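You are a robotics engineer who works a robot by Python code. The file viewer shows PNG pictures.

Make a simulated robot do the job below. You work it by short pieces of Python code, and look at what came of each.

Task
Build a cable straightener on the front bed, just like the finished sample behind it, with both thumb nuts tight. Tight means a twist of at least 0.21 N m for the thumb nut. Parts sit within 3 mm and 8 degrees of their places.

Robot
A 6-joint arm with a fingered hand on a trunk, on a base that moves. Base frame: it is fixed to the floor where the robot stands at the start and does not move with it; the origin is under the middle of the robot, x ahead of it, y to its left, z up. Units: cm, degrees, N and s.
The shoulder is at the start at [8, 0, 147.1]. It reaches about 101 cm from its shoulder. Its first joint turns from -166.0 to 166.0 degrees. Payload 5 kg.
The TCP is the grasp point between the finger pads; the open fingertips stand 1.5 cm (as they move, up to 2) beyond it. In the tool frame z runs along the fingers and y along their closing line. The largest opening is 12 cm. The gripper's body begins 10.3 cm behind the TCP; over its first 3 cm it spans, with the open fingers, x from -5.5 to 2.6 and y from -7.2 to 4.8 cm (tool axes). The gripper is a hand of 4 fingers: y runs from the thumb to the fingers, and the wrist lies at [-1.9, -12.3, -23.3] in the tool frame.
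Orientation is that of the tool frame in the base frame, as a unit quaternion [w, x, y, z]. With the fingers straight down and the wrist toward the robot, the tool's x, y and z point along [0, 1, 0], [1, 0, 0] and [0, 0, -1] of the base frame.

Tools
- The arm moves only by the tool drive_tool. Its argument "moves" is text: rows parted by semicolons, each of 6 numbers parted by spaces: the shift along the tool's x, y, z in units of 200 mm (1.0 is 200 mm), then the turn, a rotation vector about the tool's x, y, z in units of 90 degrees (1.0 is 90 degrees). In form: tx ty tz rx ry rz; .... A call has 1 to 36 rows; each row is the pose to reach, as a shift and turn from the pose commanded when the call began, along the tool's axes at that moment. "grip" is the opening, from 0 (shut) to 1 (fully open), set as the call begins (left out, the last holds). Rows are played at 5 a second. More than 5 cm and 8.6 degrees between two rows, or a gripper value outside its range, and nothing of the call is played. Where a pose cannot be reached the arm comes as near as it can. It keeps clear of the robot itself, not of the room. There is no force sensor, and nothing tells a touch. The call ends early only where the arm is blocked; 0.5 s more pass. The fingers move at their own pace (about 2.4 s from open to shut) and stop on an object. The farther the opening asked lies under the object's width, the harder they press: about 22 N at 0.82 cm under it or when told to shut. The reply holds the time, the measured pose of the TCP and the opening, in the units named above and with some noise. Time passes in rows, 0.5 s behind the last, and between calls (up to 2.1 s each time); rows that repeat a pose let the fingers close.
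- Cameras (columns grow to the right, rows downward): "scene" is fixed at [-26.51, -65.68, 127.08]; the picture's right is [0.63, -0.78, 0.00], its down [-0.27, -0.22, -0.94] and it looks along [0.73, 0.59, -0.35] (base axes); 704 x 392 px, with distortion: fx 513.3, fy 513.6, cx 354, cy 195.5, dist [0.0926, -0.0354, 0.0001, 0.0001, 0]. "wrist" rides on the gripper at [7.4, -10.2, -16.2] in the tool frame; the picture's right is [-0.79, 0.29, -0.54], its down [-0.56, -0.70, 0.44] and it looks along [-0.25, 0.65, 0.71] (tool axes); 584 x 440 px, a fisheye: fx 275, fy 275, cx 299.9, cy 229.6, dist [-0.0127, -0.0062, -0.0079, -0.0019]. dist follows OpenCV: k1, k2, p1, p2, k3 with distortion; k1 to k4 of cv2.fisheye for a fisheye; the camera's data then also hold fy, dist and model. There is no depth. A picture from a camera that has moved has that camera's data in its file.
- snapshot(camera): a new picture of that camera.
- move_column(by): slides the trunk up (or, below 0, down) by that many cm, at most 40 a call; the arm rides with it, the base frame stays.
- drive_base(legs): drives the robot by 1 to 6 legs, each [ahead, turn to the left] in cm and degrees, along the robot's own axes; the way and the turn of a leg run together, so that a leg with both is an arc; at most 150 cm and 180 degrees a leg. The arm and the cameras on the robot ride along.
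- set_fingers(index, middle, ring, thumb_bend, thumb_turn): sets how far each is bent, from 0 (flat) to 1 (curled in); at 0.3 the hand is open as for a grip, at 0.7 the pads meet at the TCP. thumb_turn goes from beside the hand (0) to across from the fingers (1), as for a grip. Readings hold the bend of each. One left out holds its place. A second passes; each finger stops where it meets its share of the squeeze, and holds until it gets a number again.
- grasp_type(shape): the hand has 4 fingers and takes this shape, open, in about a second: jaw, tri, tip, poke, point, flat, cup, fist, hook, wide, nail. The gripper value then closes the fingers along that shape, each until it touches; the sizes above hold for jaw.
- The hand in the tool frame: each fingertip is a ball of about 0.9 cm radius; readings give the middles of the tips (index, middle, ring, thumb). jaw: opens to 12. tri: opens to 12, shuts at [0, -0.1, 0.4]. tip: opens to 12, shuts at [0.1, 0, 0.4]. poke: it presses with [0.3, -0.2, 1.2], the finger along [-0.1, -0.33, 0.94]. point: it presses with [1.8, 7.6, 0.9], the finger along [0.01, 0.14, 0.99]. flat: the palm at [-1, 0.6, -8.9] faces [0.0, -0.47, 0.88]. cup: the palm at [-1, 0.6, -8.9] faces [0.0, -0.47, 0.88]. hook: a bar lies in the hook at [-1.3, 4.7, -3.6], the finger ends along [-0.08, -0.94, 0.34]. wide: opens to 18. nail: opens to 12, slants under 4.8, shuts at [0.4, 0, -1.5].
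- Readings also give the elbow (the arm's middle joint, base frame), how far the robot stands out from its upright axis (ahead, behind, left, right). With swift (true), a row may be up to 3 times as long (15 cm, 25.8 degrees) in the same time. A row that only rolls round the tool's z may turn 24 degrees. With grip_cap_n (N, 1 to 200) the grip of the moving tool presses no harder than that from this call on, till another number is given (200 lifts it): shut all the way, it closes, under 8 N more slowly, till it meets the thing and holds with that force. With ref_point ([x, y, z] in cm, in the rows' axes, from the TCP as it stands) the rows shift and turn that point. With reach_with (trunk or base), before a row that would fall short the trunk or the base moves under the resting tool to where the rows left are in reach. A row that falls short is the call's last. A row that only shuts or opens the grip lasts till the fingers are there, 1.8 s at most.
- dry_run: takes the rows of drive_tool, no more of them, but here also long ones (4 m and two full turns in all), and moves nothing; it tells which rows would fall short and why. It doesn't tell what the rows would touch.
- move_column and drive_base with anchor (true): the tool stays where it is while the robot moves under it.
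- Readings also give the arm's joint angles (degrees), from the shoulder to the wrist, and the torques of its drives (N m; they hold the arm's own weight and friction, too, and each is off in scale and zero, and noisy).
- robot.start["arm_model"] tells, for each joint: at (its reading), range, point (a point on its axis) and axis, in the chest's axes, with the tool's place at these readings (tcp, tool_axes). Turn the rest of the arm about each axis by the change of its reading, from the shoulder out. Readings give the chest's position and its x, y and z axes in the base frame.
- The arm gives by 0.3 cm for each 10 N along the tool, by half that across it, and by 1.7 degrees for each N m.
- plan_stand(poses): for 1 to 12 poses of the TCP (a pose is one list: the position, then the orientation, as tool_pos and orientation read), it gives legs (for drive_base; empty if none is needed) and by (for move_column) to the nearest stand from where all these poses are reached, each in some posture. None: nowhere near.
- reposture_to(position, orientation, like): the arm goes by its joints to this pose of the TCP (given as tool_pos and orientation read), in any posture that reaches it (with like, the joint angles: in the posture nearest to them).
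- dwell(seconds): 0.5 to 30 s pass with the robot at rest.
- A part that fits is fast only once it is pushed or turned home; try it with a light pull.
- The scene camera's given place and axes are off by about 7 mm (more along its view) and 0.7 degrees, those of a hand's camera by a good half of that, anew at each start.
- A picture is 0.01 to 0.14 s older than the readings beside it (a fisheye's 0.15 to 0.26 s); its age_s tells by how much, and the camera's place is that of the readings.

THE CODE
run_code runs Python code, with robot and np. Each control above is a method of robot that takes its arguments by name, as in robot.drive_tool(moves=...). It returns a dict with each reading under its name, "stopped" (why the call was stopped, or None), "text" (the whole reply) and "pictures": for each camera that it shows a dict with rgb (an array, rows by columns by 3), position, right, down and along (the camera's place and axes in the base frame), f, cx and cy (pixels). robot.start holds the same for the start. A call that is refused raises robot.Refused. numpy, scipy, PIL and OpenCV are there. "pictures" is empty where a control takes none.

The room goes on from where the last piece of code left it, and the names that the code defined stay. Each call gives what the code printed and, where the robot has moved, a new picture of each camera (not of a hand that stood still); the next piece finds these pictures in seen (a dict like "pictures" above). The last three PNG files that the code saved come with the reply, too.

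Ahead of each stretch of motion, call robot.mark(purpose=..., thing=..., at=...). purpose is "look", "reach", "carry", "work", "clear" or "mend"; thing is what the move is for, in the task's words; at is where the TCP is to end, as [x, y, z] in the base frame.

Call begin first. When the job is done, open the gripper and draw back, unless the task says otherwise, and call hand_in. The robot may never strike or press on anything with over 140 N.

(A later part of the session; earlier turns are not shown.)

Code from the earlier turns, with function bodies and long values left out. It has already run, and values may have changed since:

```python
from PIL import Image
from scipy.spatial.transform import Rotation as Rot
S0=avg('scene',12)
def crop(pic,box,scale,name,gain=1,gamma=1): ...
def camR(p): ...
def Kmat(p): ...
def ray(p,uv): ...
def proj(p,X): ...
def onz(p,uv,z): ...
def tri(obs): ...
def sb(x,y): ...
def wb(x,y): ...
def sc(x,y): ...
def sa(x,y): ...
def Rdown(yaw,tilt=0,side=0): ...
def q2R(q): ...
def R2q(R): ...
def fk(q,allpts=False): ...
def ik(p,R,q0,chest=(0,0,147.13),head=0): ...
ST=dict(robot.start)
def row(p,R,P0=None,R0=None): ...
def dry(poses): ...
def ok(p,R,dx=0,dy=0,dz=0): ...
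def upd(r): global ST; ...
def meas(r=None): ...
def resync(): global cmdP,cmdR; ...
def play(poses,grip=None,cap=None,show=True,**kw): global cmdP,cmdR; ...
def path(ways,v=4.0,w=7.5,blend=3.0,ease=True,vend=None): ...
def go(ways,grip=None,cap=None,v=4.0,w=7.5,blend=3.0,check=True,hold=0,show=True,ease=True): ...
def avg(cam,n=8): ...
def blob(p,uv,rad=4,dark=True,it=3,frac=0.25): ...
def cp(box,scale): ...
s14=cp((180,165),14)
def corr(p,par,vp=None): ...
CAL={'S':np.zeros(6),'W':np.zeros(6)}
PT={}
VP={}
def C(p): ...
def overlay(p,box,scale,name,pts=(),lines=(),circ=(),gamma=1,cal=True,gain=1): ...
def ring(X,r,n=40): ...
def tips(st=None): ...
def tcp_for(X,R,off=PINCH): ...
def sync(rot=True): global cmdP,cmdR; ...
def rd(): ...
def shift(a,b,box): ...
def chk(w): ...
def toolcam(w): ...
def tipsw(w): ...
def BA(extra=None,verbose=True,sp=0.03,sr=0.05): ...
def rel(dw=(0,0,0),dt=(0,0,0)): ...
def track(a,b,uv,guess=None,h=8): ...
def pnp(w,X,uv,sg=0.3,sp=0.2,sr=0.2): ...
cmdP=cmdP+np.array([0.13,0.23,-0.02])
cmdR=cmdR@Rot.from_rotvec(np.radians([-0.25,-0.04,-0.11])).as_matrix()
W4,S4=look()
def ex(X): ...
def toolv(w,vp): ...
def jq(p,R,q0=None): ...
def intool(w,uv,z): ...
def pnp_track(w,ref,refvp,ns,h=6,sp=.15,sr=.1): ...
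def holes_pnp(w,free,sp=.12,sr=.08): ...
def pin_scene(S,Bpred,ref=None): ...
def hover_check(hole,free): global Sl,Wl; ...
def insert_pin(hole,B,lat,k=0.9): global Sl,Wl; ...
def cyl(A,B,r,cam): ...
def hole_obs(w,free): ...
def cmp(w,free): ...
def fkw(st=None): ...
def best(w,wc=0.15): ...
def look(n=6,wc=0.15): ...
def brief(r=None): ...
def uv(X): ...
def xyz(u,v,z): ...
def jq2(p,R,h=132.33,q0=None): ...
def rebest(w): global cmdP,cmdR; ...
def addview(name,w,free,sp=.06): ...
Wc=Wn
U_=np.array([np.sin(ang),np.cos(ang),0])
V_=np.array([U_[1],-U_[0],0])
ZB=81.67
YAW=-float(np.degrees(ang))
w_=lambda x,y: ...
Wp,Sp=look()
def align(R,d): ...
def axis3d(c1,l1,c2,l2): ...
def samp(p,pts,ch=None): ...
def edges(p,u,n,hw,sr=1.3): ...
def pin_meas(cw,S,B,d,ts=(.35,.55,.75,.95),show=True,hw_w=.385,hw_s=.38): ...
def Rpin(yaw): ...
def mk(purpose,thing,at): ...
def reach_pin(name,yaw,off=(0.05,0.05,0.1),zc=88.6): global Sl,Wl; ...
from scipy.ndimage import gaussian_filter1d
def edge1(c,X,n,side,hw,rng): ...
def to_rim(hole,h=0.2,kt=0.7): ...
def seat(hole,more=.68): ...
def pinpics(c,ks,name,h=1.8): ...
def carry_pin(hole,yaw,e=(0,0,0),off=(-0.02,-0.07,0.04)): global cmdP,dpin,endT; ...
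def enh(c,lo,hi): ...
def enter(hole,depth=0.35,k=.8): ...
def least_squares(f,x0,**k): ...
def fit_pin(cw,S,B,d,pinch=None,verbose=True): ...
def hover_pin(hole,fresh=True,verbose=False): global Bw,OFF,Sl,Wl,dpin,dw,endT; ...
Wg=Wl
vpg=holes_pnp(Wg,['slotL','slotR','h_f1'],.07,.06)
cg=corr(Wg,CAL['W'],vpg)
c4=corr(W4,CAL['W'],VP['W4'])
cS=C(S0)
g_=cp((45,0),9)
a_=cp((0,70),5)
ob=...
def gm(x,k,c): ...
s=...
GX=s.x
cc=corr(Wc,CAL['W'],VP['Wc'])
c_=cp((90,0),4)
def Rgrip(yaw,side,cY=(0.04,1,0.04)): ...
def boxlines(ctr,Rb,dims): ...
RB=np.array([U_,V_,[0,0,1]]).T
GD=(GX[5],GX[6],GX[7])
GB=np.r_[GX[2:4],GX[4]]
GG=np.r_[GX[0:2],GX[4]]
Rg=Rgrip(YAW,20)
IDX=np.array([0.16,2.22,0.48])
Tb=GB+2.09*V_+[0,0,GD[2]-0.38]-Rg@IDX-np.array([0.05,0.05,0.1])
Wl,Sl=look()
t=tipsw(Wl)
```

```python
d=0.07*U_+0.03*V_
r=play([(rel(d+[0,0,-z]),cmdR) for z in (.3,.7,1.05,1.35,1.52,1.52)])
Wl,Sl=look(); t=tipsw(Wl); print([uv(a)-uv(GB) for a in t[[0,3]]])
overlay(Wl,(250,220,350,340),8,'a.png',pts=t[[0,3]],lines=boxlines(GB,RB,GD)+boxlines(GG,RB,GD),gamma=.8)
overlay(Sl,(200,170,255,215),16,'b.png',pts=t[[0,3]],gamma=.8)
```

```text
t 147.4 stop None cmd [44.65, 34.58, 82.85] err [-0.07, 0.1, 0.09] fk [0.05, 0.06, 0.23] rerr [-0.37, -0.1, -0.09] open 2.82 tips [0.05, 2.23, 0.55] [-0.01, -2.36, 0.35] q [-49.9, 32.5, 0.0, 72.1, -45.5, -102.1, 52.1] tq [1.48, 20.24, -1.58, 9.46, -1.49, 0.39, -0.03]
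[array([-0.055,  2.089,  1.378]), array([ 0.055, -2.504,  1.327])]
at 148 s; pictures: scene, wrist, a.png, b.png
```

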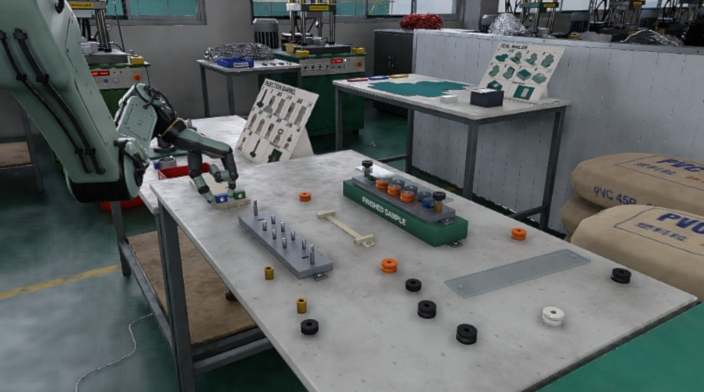

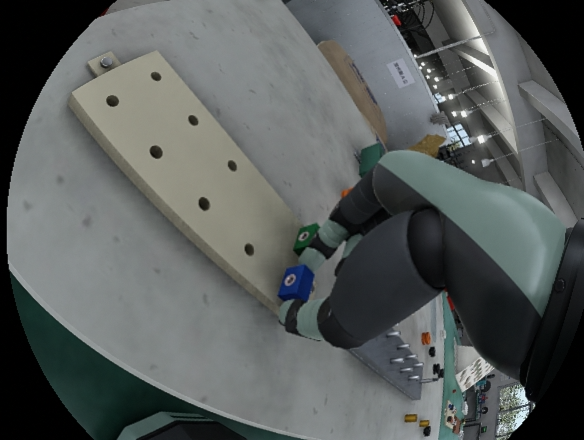

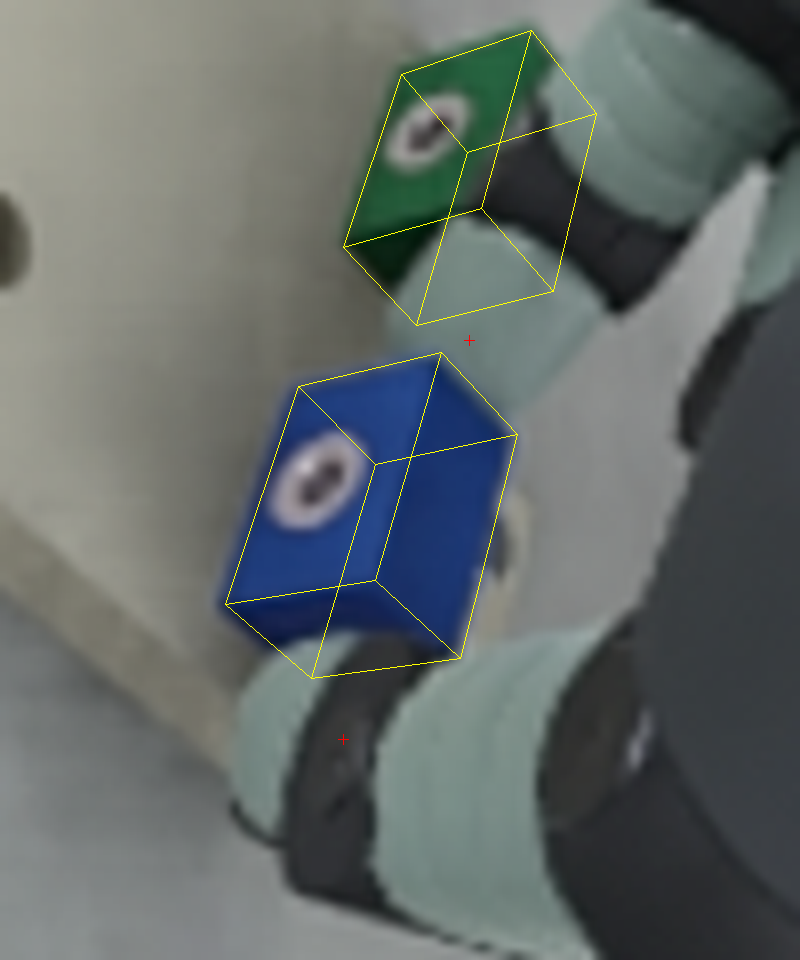

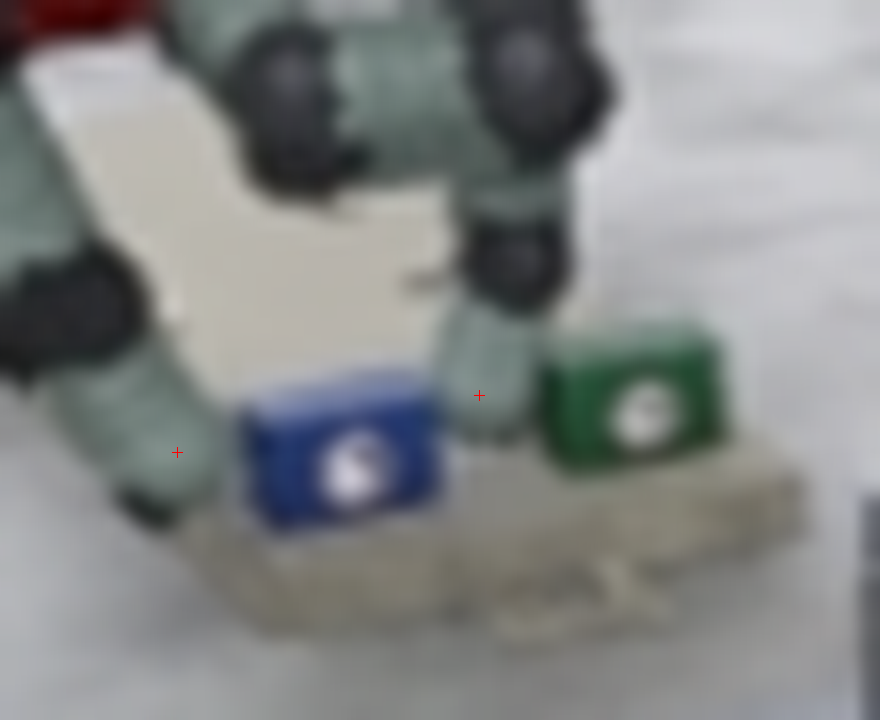

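```python
r=play([(rel(0.1*V_),cmdR)]*3,grip=0,cap=7)
Wa,_=look(3); pa,Ra=toolcam(Wa); GinT=(Ra.T@(GB-pa),Ra.T@RB); print(GinT)
mk('carry','blue cable guide to the right slot',PT['slotR']+[0,0,1.7])
r=play([(rel([0,0,z]),cmdR) for z in (.2,.6,1.2,1.9,2.4,2.4,2.4)])
Wl,Sl=look(); p,R=toolcam(Wl)
overlay(Wl,(250,220,350,340),8,'a.png',lines=boxlines(p+R@GinT[0],R@GinT[1],GD)+boxlines(GG,RB,GD),gamma=.8)
overlay(Sl,(200,165,255,215),16,'b.png',lines=boxlines(p+R@GinT[0],R@GinT[1],GD),gamma=.8)
```

```text
t 149.4 stop None cmd [44.75, 34.55, 82.85] err [0.14, 0.05, 0.04] fk [0.13, 0.01, 0.12] rerr [-0.24, -0.28, -0.12] open 2.31 tips [0.11, 1.94, 0.52] [0.02, -2.16, 0.29] q [-49.7, 32.6, 0.0, 71.8, -45.4, -101.9, 52.0] tq [0.63, 22.26, -2.29, 10.12, -1.61, 0.36, -0.05]
(array([ 0.436, -0.146,  1.675]), array([[ 0.939,  0.039, -0.343],
       [-0.021,  0.998,  0.054],
       [-0.345,  0.044, -0.938]]))
t 151.0 stop None cmd [44.75, 34.55, 85.25] err [0.08, -0.07, 0.04] fk [-0.01, 0.02, 0.05] rerr [-0.24, -0.28, -0.12] open 2.29 tips [0.11, 1.94, 0.52] [0.02, -2.16, 0.29] q [-49.8, 33.1, 0.0, 74.9, -46.0, -104.5, 49.4] tq [0.93, 22.58, -2.1, 10.18, -1.67, 0.49, 0.02]
at 151 s; pictures: scene, wrist, a.png, b.png
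```

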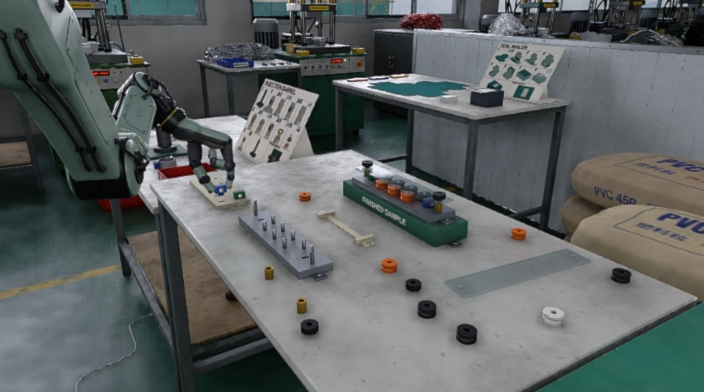

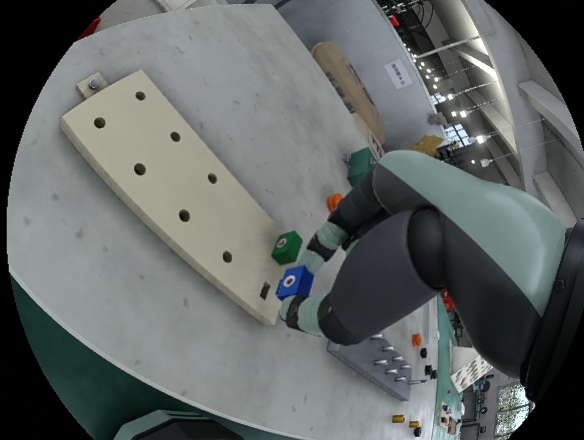

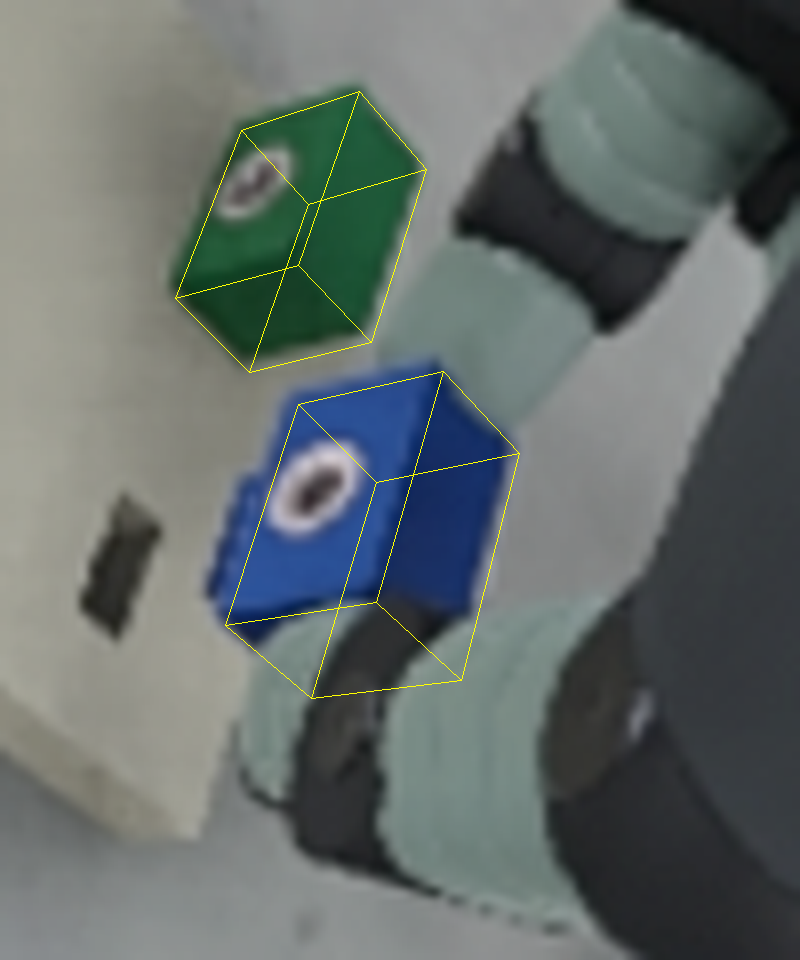

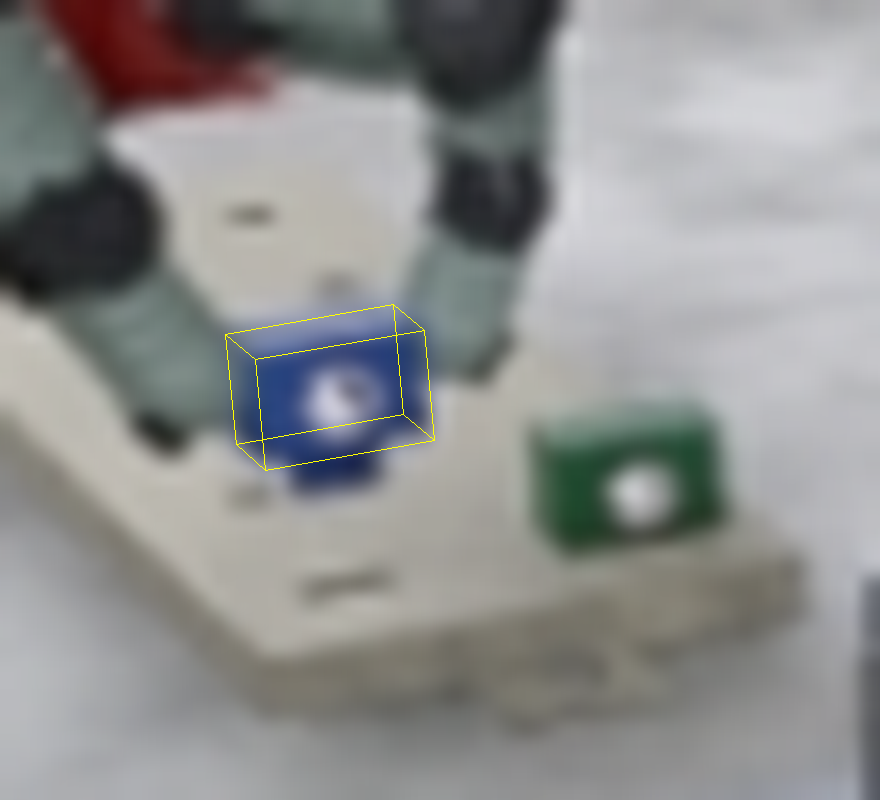

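```python
SL={'slotR':xyz(-10.61,0.04,ZB),'slotL':xyz(10.61,0.04,ZB)}
gT=GinT[0]+np.array([0.05,0.12,0]); gR=GinT[1]
def ortho(R): U,_,Vt=np.linalg.svd(R); return U@Vt
R=ortho(RB@gR.T); T=SL['slotR']+[0,0,1.4]-R@gT-np.array([0,-0.03,0.1])
go([(np.r_[cmdP[:2],89.4],cmdR),(np.r_[T[:2],89.4],R),(T,R)],blend=2.2,hold=2)
Wl,Sl=look(10); p,R=toolcam(Wl)
def guidelines(c,Rb): return boxlines(c,Rb,GD)+boxlines(c-Rb[:,2]*.8,Rb,(.5,1.38,.8))
def slotl(k): return boxlines(SL[k],RB,(.58,1.47,0))[:1]
overlay(Wl,(255,250,325,320),15,'a.png',lines=guidelines(p+R@gT,R@gR)+slotl('slotR'),gamma=.7)
u=proj(C(Sl),SL['slotR']).astype(int); box=(u[0]-17,u[1]-24,u[0]+17,u[1]+7)
overlay(Sl,box,30,'b.png',lines=guidelines(p+R@gT,R@gR)+slotl('slotR'),gamma=.7)
```

```text
t 154.5 stop None cmd [35.89, -2.07, 84.71] err [-0.02, 0.01, 0.07] fk [-0.11, 0.03, 0.04] rerr [-0.02, -0.13, -0.03] open 2.27 tips [0.11, 1.94, 0.52] [0.02, -2.16, 0.29] q [-16.1, -5.7, 0.0, 128.5, -36.8, -94.9, 16.7] tq [1.12, 6.91, -1.93, 10.15, -1.2, 1.19, 0.0]
at 155 s; pictures: scene, wrist, a.png, b.png
```

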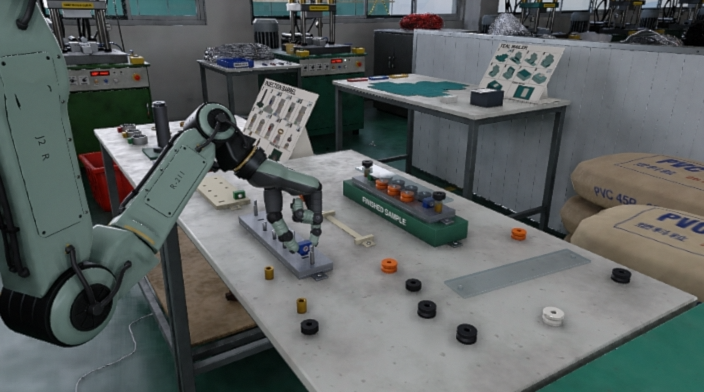

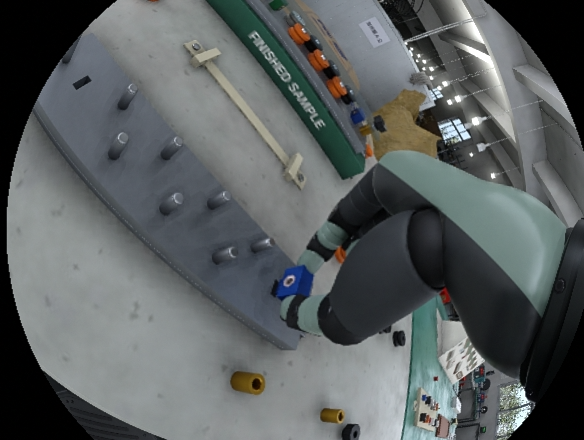

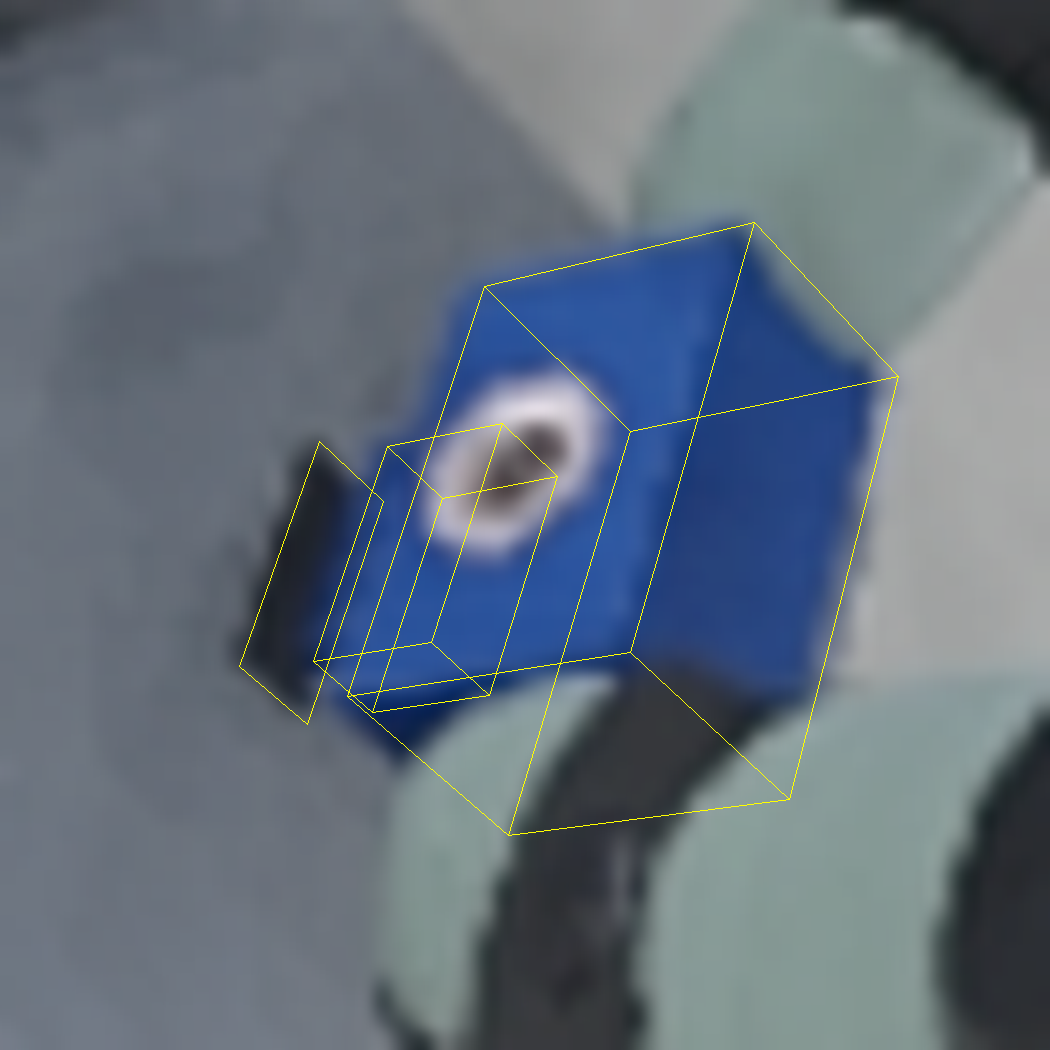

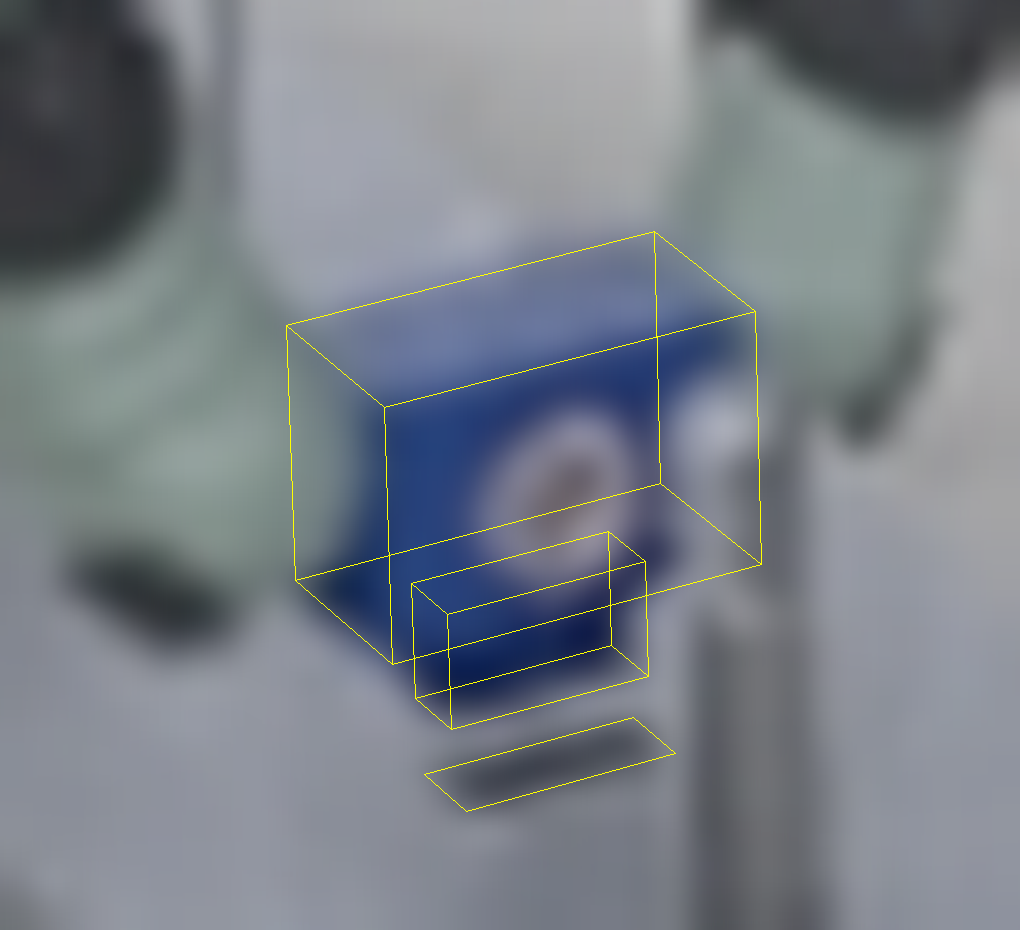

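```python
def white_centroid(c,u,rad):
    g=c['rgbf'][...,0]; u=np.array(u,float)
    for _ in range(4):
        x0,y0=int(round(u[0])),int(round(u[1])); n=int(rad+2); ys,xs=np.mgrid[y0-n:y0+n+1,x0-n:x0+n+1]
        a=g[ys,xs]; d=np.hypot(xs-u[0],ys-u[1]); lo=np.percentile(a[d<=rad+1],15); hi=a[d<=rad*.8].max()
        m=(a>lo+.3*(hi-lo))&(d<=rad)
        from scipy.ndimage import binary_fill_holes
        w=np.clip((a-lo)/(.45*(hi-lo)),0,1)*(d<=rad); w=np.maximum(w*(w>.25),binary_fill_holes(m)&~m)
        u=np.array([(w*xs).sum(),(w*ys).sum()])/w.sum()
    return u
for nm,G0,obs in (('g',GG,[(cg,g_(802,403)),(c4,a_(467,492)),(cS,s14(843,434))]),('b',GB,[(cg,g_(373,535)),(c4,a_(290,674)),(cS,s14(597,478))])):
    X,e=tri(obs); print(nm,RB.T@(X-G0),e)
def colgrad(c,u,n,rng=2.6):
    s=np.arange(-rng-1.5,rng+1.501,.1); P=np.array(u)+s[:,None]*n
    g=np.array([gaussian_filter1d(samp(c,P,ch),5,order=1)*10 for ch in ((.3,.59,.11),(-.17*.8,-.33*.8,.5*.8),(.5*.8,-.42*.8,-.08*.8))]); m=np.linalg.norm(g,axis=0); m[abs(s)>rng]=0
    i=m.argmax(); return s[i],m[i]
def fit_edges(cams_edges,pts,c0,R0,prior=(.3,.3,.3,4,4,4),iters=3):
    """cams_edges: (cam,A,B,t0,t1,sigma) in body coords; pts: (cam,X,uv,sigma)"""
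    x=np.zeros(6)
    pose=lambda x:(c0+x[:3],Rot.from_rotvec(np.radians(x[3:])).as_matrix()@R0)
    for it in range(iters):
        c,R=pose(x); M=[]
        for cam,A,B,t0,t1,sg in cams_edges:
            A=np.array(A,float);B=np.array(B,float); L=np.linalg.norm(proj(cam,c+R@A)-proj(cam,c+R@B))*(t1-t0)
            for t in np.linspace(t0,t1,int(np.clip(L/2,2,8))):
                X=A+t*(B-A); u=proj(cam,c+R@X); d=proj(cam,c+R@(X+.01*(B-A)))-u; n=np.array([d[1],-d[0]])/np.linalg.norm(d)
                s,g=colgrad(cam,u,n,2.8 if it==0 and cam['model']=='fisheye' else 1.4); M.append((cam,X,u+s*n,n,sg/np.sqrt(min(g,12)/12+1e-6)))
        def f(x):
            c,R=pose(x); r=[((proj(cam,c+R@X)-u)@n)/sg for cam,X,u,n,sg in M]
            for cam,X,u,sg in pts: r+=list((proj(cam,c+R@np.array(X))-u)/sg)
            return np.r_[r,x/prior]
        s=least_squares(f,x,loss='soft_l1'); x=s.x
    sd=np.sqrt(np.diag(np.linalg.inv(s.jac.T@s.jac))); print('fit',x,'sd',sd,'rms',np.sqrt((s.fun**2).mean()).round(2))
    return pose(x)
def gp(su,sv,z): return (su*GD[0]/2,sv*GD[1]/2,z*GD[2])
def fit_guide(slot,vpx=None):
    cw=C(Wl); cs=C(Sl); p,R=toolcam(Wl)
    # camera shift from the slot's own rim
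    sp=lambda su,sv:(su*.29,sv*.735,0)
    c,_=fit_edges([(cw,sp(1,1),sp(1,-1),.15,.85,.3),(cw,sp(1,1),sp(-1,1),.25,.5,.4),(cw,sp(1,-1),sp(-1,-1),.25,.6,.4)],[],SL[slot],RB,prior=(.06,.06,.06,.01,.01,.01))
    vp=np.r_[SL[slot]-c,0,0,0]; cw=corr(Wl,CAL['W'],vp); p,R=toolv(Wl,vp)
    c0=p+R@gT; R0=R@gR
    E=[(cw,gp(1,1,0),gp(1,1,1),.12,.85,.3),(cw,gp(1,1,0),gp(1,-1,0),.07,.28,.4),(cw,gp(1,1,1),gp(1,-1,1),.1,.9,.4),(cw,gp(-1,1,1),gp(-1,-1,1),.1,.65,.3),(cw,gp(1,-1,0),gp(1,-1,1),.1,.42,.4),(cw,gp(1,-1,0),gp(-1,-1,0),.1,.33,.4),
       (cs,gp(-1,-1,1),gp(-1,1,1),.15,.75,.35),(cs,gp(1,-1,0),gp(-1,-1,0),.2,.8,.35)]
    ew=white_centroid(cw,proj(cw,c0+R0@np.array([.72,0,.72]))+[-.8,0],8.5); es=white_centroid(cs,proj(cs,c0+R0@np.array([-.72,0,.72])),3.2)
    c,Rb=fit_edges(E,[(cw,(.72,0,.72),ew,.4),(cs,(-.72,0,.72),es,.3)],c0,R0)
    tang=c-Rb[:,2]*.78; print('tang-slot (u,v,z)',RB.T@(tang-SL[slot]),'rot',np.degrees(Rot.from_matrix(RB.T@Rb).as_rotvec()),'true-cmd',p-cmdP)
    i1=overlay(cw,(262,257,322,312),10,'a.png',lines=guidelines(c,Rb)+slotl(slot),gamma=.7,cal=False)
    u=proj(cs,SL[slot]).astype(int); i2=overlay(cs,(u[0]-15,u[1]-22,u[0]+15,u[1]+6),20,'a.png',lines=guidelines(c,Rb)+slotl(slot),gamma=.7,cal=False)
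    im=Image.new('RGB',(1200,560)); im.paste(i1,(0,0)); im.paste(i2,(600,0)); im.save('a.png')
    return c,Rb,p,R
c,Rb,p,R=fit_guide('slotR')
```

```text
g [-0.694 -0.013  0.796] [array([-0.1, -0.4]), array([0.3, 0.2]), array([-0.,  0.])]
b [-0.736 -0.037  0.853] [array([ 0.3, -0.2]), array([ 0., -0.]), array([-0.1,  0.1])]
fit [ 0.033  0.042 -0.031  0.     0.     0.   ] sd [0.029 0.053 0.051 0.01  0.01  0.01 ] rms 0.65
fit [-0.039  0.033  0.023 -2.368 -0.586  3.727] sd [0.025 0.05  0.026 1.151 1.181 1.663] rms 1.55
tang-slot (u,v,z) [-0.017 -0.14   0.617] rot [ 1.259  2.103 -3.711] true-cmd [-0.105 -0.001  0.073]
at 155 s; pictures: a.png
```

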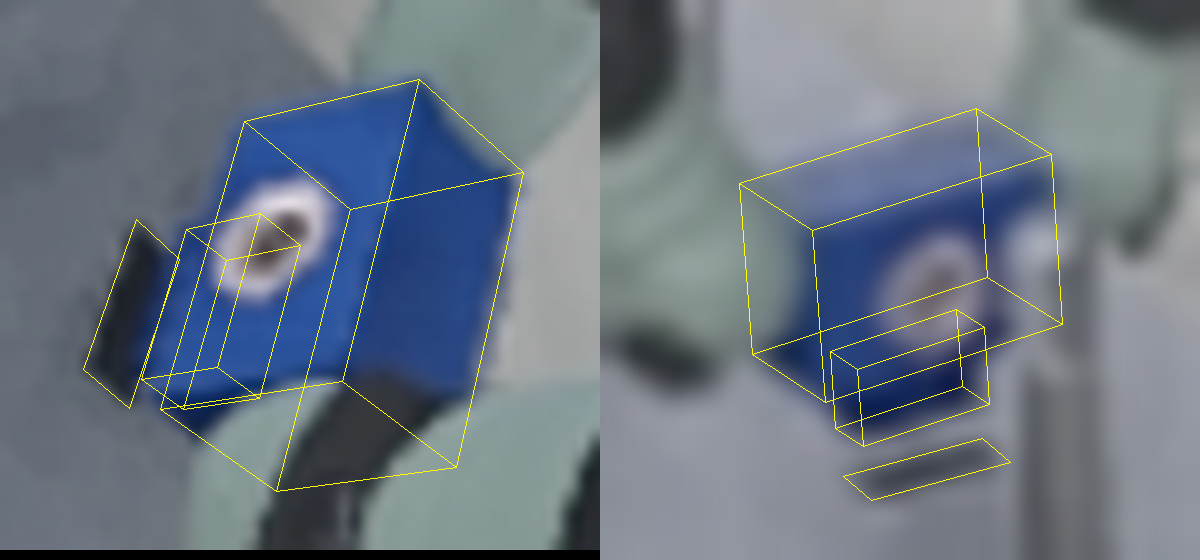

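```python
def colgrad(c,u,n,rng=2.6,wl=1.0):
    s=np.arange(-rng-1.5,rng+1.501,.1); P=np.array(u)+s[:,None]*n
    g=np.array([gaussian_filter1d(samp(c,P,ch),5,order=1)*10 for ch in ((.3*wl,.59*wl,.11*wl),(-.17,-.33,.5),(.5,-.42,-.08))]); m=np.linalg.norm(g,axis=0); m[abs(s)>rng]=0
    i=m.argmax(); return s[i],m[i]
def fit_edges(cams_edges,pts,c0,R0,prior=(.3,.3,.3,4,4,4),iters=3,verbose=False):
    x=np.zeros(6)
    pose=lambda x:(c0+x[:3],Rot.from_rotvec(np.radians(x[3:])).as_matrix()@R0)
    for it in range(iters):
        c,R=pose(x); M=[]; tag=[]
        for j,e in enumerate(cams_edges):
            cam,A,B,t0,t1,sg=e[:6]; wl=e[6] if len(e)>6 else 1
            A=np.array(A,float);B=np.array(B,float); L=np.linalg.norm(proj(cam,c+R@A)-proj(cam,c+R@B))*(t1-t0)
            for t in np.linspace(t0,t1,int(np.clip(L/2,2,8))):
                X=A+t*(B-A); u=proj(cam,c+R@X); d=proj(cam,c+R@(X+.01*(B-A)))-u; n=np.array([d[1],-d[0]])/np.linalg.norm(d)
                s,g=colgrad(cam,u,n,2.8 if it==0 and cam['model']=='fisheye' else 1.4,wl); M.append((cam,X,u+s*n,n,sg/np.sqrt(min(g,8)/8+1e-6))); tag.append(j)
        def f(x):
            c,R=pose(x); r=[((proj(cam,c+R@X)-u)@n)/sg for cam,X,u,n,sg in M]
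            for cam,X,u,sg in pts: r+=list((proj(cam,c+R@np.array(X))-u)/sg)
            return np.r_[r,x/prior]
        s=least_squares(f,x,loss='soft_l1'); x=s.x
    sd=np.sqrt(np.diag(np.linalg.inv(s.jac.T@s.jac))); print('fit',x,'sd',sd,'rms',np.sqrt((s.fun**2).mean()).round(2))
    if verbose:
        tag=np.array(tag)
        for j in range(len(cams_edges)): print('  ',j,s.fun[:len(tag)][tag==j].round(1))
        print('  pts',s.fun[len(tag):-6].round(1))
    return pose(x)
def fit_guide(slot,verbose=True):
    cw=C(Wl); cs=C(Sl); p,R=toolcam(Wl)
    sp=lambda su,sv:(su*.29,sv*.735,0)
    c,_=fit_edges([(cw,sp(1,1),sp(1,-1),.15,.85,.3),(cw,sp(1,1),sp(-1,1),.25,.5,.4),(cw,sp(1,-1),sp(-1,-1),.25,.6,.4)],[],SL[slot],RB,prior=(.06,.06,.06,.01,.01,.01))
    vp=np.r_[SL[slot]-c,0,0,0]; cw=corr(Wl,CAL['W'],vp); p,R=toolv(Wl,vp)
    c0=p+R@gT; R0=R@gR
    E=[(cw,gp(1,1,0),gp(1,1,1),.12,.85,.3,.5),(cw,gp(1,1,0),gp(1,-1,0),.07,.28,.4,.5),(cw,gp(1,1,1),gp(1,-1,1),.1,.9,.4),(cw,gp(-1,1,1),gp(-1,-1,1),.1,.65,.5,.1),(cw,gp(1,-1,0),gp(1,-1,1),.1,.42,.4),(cw,gp(1,-1,0),gp(-1,-1,0),.1,.33,.4),
       (cs,gp(-1,-1,1),gp(-1,1,1),.15,.75,.35),(cs,gp(1,-1,0),gp(-1,-1,0),.2,.8,.35)]
    ew=white_centroid(cw,proj(cw,c0+R0@np.array([.71,0,.82]))+[-.8,0],8.5); es=white_centroid(cs,proj(cs,c0+R0@np.array([-.71,0,.82])),3.2)
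    c,Rb=fit_edges(E,[(cw,(.71,0,.82),ew,.4),(cs,(-.71,0,.82),es,.25)],c0,R0,prior=(.3,.3,.3,2.5,2.5,2.5),verbose=verbose)
    tang=c-Rb[:,2]*.78; print('tang-slot (u,v,z)',RB.T@(tang-SL[slot]),'rot (world)',np.degrees(Rot.from_matrix(Rb@RB.T).as_rotvec()),'true-cmd',p-cmdP)
    i1=overlay(cw,(262,257,322,312),10,'a.png',lines=guidelines(c,Rb)+slotl(slot),pts=[c+Rb@[.71,0,.82]],gamma=.7,cal=False)
    u=proj(cs,SL[slot]).astype(int); i2=overlay(cs,(u[0]-15,u[1]-22,u[0]+15,u[1]+6),20,'a.png',lines=guidelines(c,Rb)+slotl(slot),pts=[c+Rb@[-.71,0,.82]],gamma=.7,cal=False)
    im=Image.new('RGB',(1200,560)); im.paste(i1,(0,0)); im.paste(i2,(600,0)); im.save('a.png')
    return c,Rb,p,R
c,Rb,p,R=fit_guide('slotR')
```

```text
fit [ 0.033  0.042 -0.031  0.     0.     0.   ] sd [0.029 0.053 0.051 0.01  0.01  0.01 ] rms 0.65
fit [-0.029  0.106 -0.009 -0.138 -0.863  1.534] sd [0.02  0.035 0.022 0.771 0.972 0.84 ] rms 0.85
   0 [ 0.4 -0.3  0.  -0.7 -0.4 -0.1]
   1 [0.8 0.3 0.8]
   2 [-0.9  0.1  1.1 -0.7 -0.2  0.7  0.2 -0.1]
   3 [-0.2 -0.6 -0.6 -1.  -0.8 -0.8 -1.2 -1. ]
   4 [-1.4 -0.4  3.6]
   5 [0.3 0.8]
   6 [-0.3 -0.   0.3]
   7 [ 0.6 -0. ]
  pts [ 1.8  0.2 -0.2 -1.2]
tang-slot (u,v,z) [ 0.085 -0.161  0.584] rot (world) [-0.162 -0.805  1.519] true-cmd [-0.105 -0.001  0.073]
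at 155 s; pictures: a.png
```

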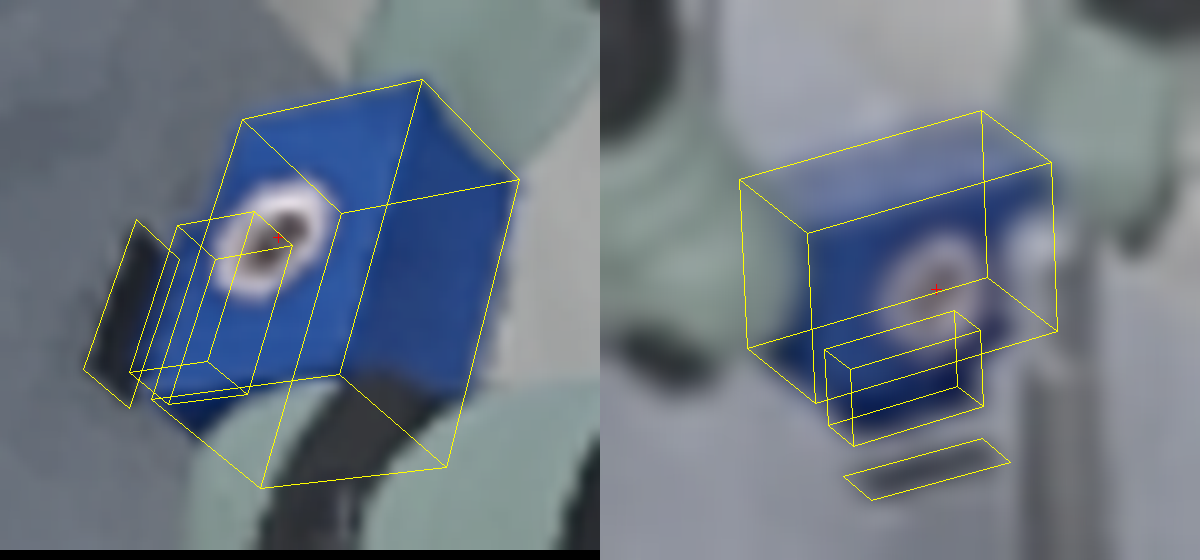

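```python
def guide_to(slot,c,Rb,p,R,h,kr=.7):
    global gT,gR
    gT=R.T@(c-p); gR=R.T@Rb; off=p-cmdP
    dR=Rot.from_rotvec(kr*Rot.from_matrix(RB@Rb.T).as_rotvec()).as_matrix(); tang=c-Rb[:,2]*.78
    go([(SL[slot]+[0,0,h]-dR@(tang-p)-off,dR@cmdR)],v=.45,w=2.5,hold=2)
guide_to('slotR',c,Rb,p,R,.25)
Wl,Sl=look(10); c,Rb,p,R=fit_guide('slotR',False)
```

```text
t 155.2 stop None cmd [36.04, -2.21, 84.37] err [-0.07, -0.06, 0.08] fk [-0.17, -0.08, 0.07] rerr [0.12, -0.08, -0.11] open 2.27 tips [0.11, 1.94, 0.52] [0.02, -2.16, 0.29] q [-15.7, -5.1, 0.0, 127.6, -36.9, -95.6, 17.0] tq [0.33, 8.26, -1.99, 10.41, -1.27, 1.15, -0.1]
fit [ 0.012  0.018 -0.018  0.     0.     0.   ] sd [0.024 0.045 0.043 0.01  0.01  0.01 ] rms 0.4
fit [-0.012 -0.006  0.018 -0.997 -0.599  2.346] sd [0.021 0.039 0.027 0.929 1.09  1.381] rms 1.08
tang-slot (u,v,z) [-0.096  0.002  0.264] rot (world) [-1.027 -0.725  2.781] true-cmd [-0.125 -0.075  0.069]
at 155 s; pictures: scene, wrist, a.png
```

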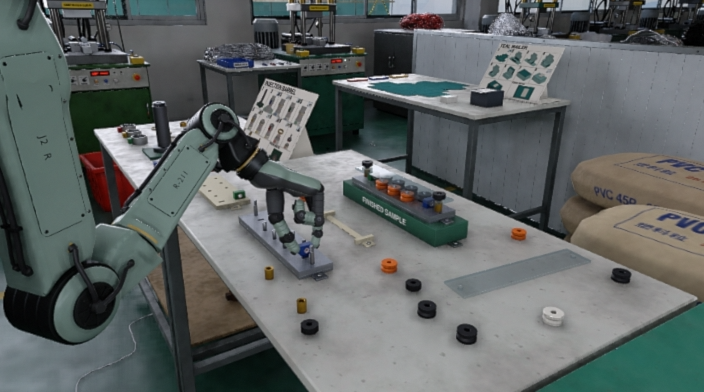

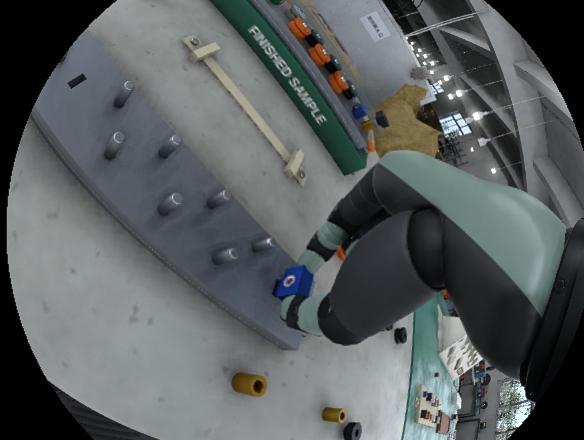

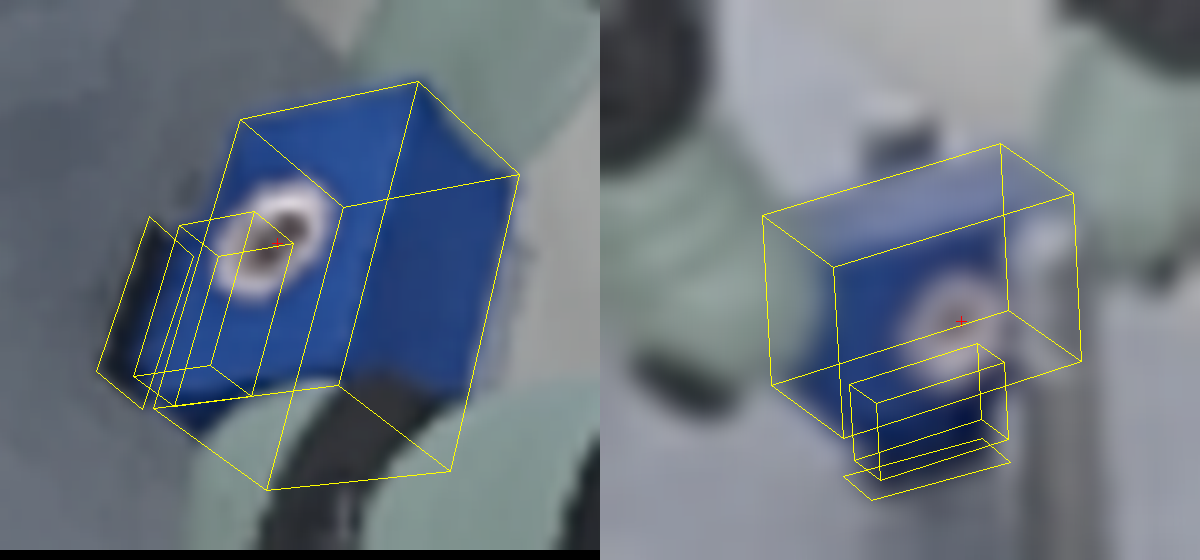

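```python
def dstate(f):
    t0=np.array(ST['fingertips'])[[0,3]]; q0=np.array(ST['joint torques']); f()
    print('tips moved',(np.array(ST['fingertips'])[[0,3]]-t0).round(2).tolist(),'dtq',np.array(ST['joint torques'])-q0)
d=0.08*U_
dstate(lambda:play([(rel(d+[0,0,-z]),cmdR) for z in (.08,.22,.42,.58,.58)]))
def pair(name,bw,sw,X,half,ss,gamma=.7,lines=()):
    W,S=look(4); i1=overlay(W,bw,sw,name,gamma=gamma,lines=lines); u=proj(C(S),X).astype(int); i2=overlay(S,(u[0]-half,u[1]-half-4,u[0]+half,u[1]+half-4),ss,name,gamma=gamma,lines=lines)
    im=Image.new('RGB',(i1.width+i2.width,max(i1.height,i2.height))); im.paste(i1,(0,0)); im.paste(i2,(i1.width,0)); im.save(name); return W,S
pair('a.png',(262,257,322,312),10,SL['slotR'],15,19);
```

```text
t 156.3 stop None cmd [36.07, -2.13, 83.79] err [-0.12, 0.01, 0.03] fk [-0.09, -0.07, 0.13] rerr [0.12, -0.08, -0.11] open 2.29 tips [0.11, 1.94, 0.52] [0.07, -2.18, 0.25] q [-15.8, -5.3, 0.0, 126.8, -36.9, -94.8, 17.7] tq [1.31, 7.75, -2.18, 10.25, -1.15, 1.31, 0.02]
tips moved [[0.0, 0.0, 0.0], [0.05, -0.02, -0.04]] dtq [ 0.98 -0.51 -0.19 -0.16  0.12  0.16  0.12]
at 156 s; pictures: scene, wrist, a.png
```

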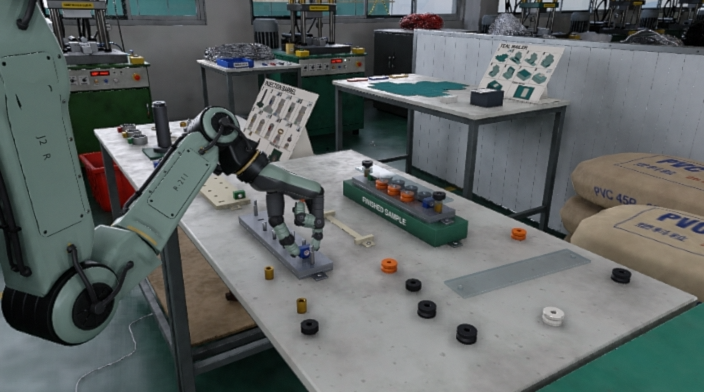

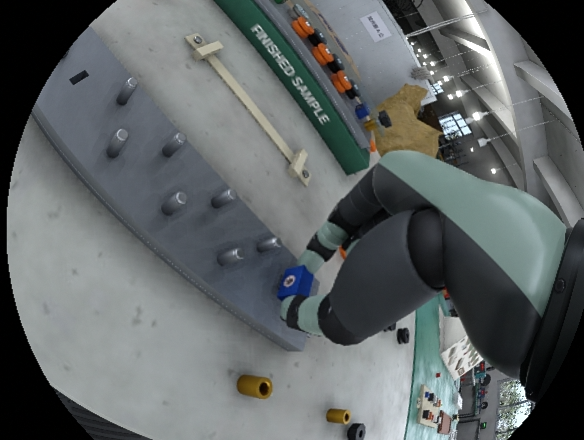

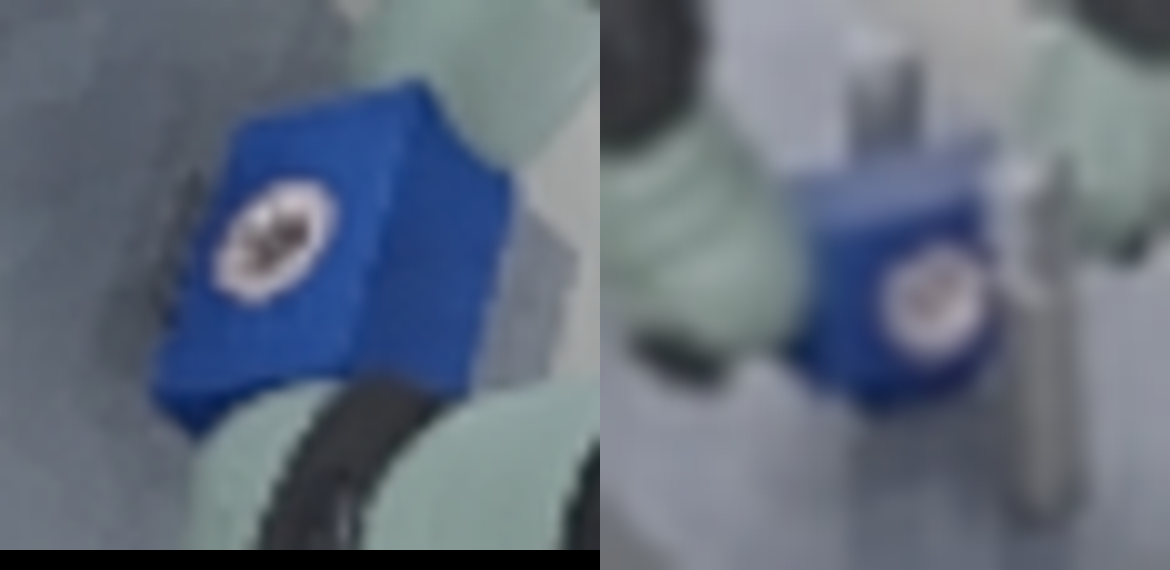

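```python
dstate(lambda:play([(rel([0,0,-z]),cmdR) for z in (.22,.45,.64)]))
pair('b.png',(262,257,322,312),10,SL['slotR'],15,19)
Rg=Rgrip(YAW,20); PG=np.array([0.08,-0.1,0.41])
Tg=GG+[0,0,GD[2]-0.45]-Rg@PG-np.array([0.0,0.03,0.1]); print(jq2(Tg,Rg))
mk('clear','blue cable guide',rel((0,0,4))); play([(cmdP,cmdR)],grip=0.31,show=False)
mk('reach','green cable guide',Tg)
go([(np.r_[cmdP[:2],88.8],cmdR),(np.r_[Tg[:2],88.4],Rg),(Tg,Rg)],blend=1.8,hold=2)
Wl,Sl=look(); t=tipsw(Wl); print([uv(a)-uv(GG) for a in t[[0,3]]])
overlay(Wl,(250,220,350,340),6,'a.png',pts=t[[0,3]],lines=boxlines(GG,RB,GD),gamma=.8)
overlay(Sl,(270,225,330,275),14,'c.png',lines=boxlines(SL['slotR'],RB,GD),gamma=.8)
```

```text
t 157.2 stop None cmd [36.07, -2.13, 83.15] err [-0.2, 0.02, 0.18] fk [-0.14, 0.04, 0.22] rerr [0.13, -0.09, -0.02] open 2.35 tips [0.12, 2.02, 0.43] [-0.05, -2.06, 0.27] q [-15.9, -5.6, 0.0, 126.1, -36.9, -94.1, 18.4] tq [0.51, 6.81, -1.56, 9.18, -0.21, 1.31, 0.18]
tips moved [[0.01, 0.08, -0.09], [-0.12, 0.12, 0.02]] dtq [-0.8  -0.94  0.62 -1.07  0.94  0.    0.16]
[-46, 35, 67, -45, -98, 51]
t 162.3 stop None cmd [49.05, 33.08, 82.83] err [-0.06, 0.01, 0.08] fk [-0.01, 0.09, -0.01] rerr [0.17, -0.01, 0.05] open 3.71 tips [0.15, 2.8, 0.47] [-0.07, -2.82, 0.41] q [-45.7, 35.6, 0.0, 66.5, -44.3, -97.8, 51.2] tq [1.28, 22.27, -2.02, 10.26, -1.59, 0.36, -0.01]
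[array([-0.021,  2.878,  1.279]), array([-0.058, -2.745,  1.137])]
at 162 s; pictures: scene, wrist, b.png, a.png, c.png
```

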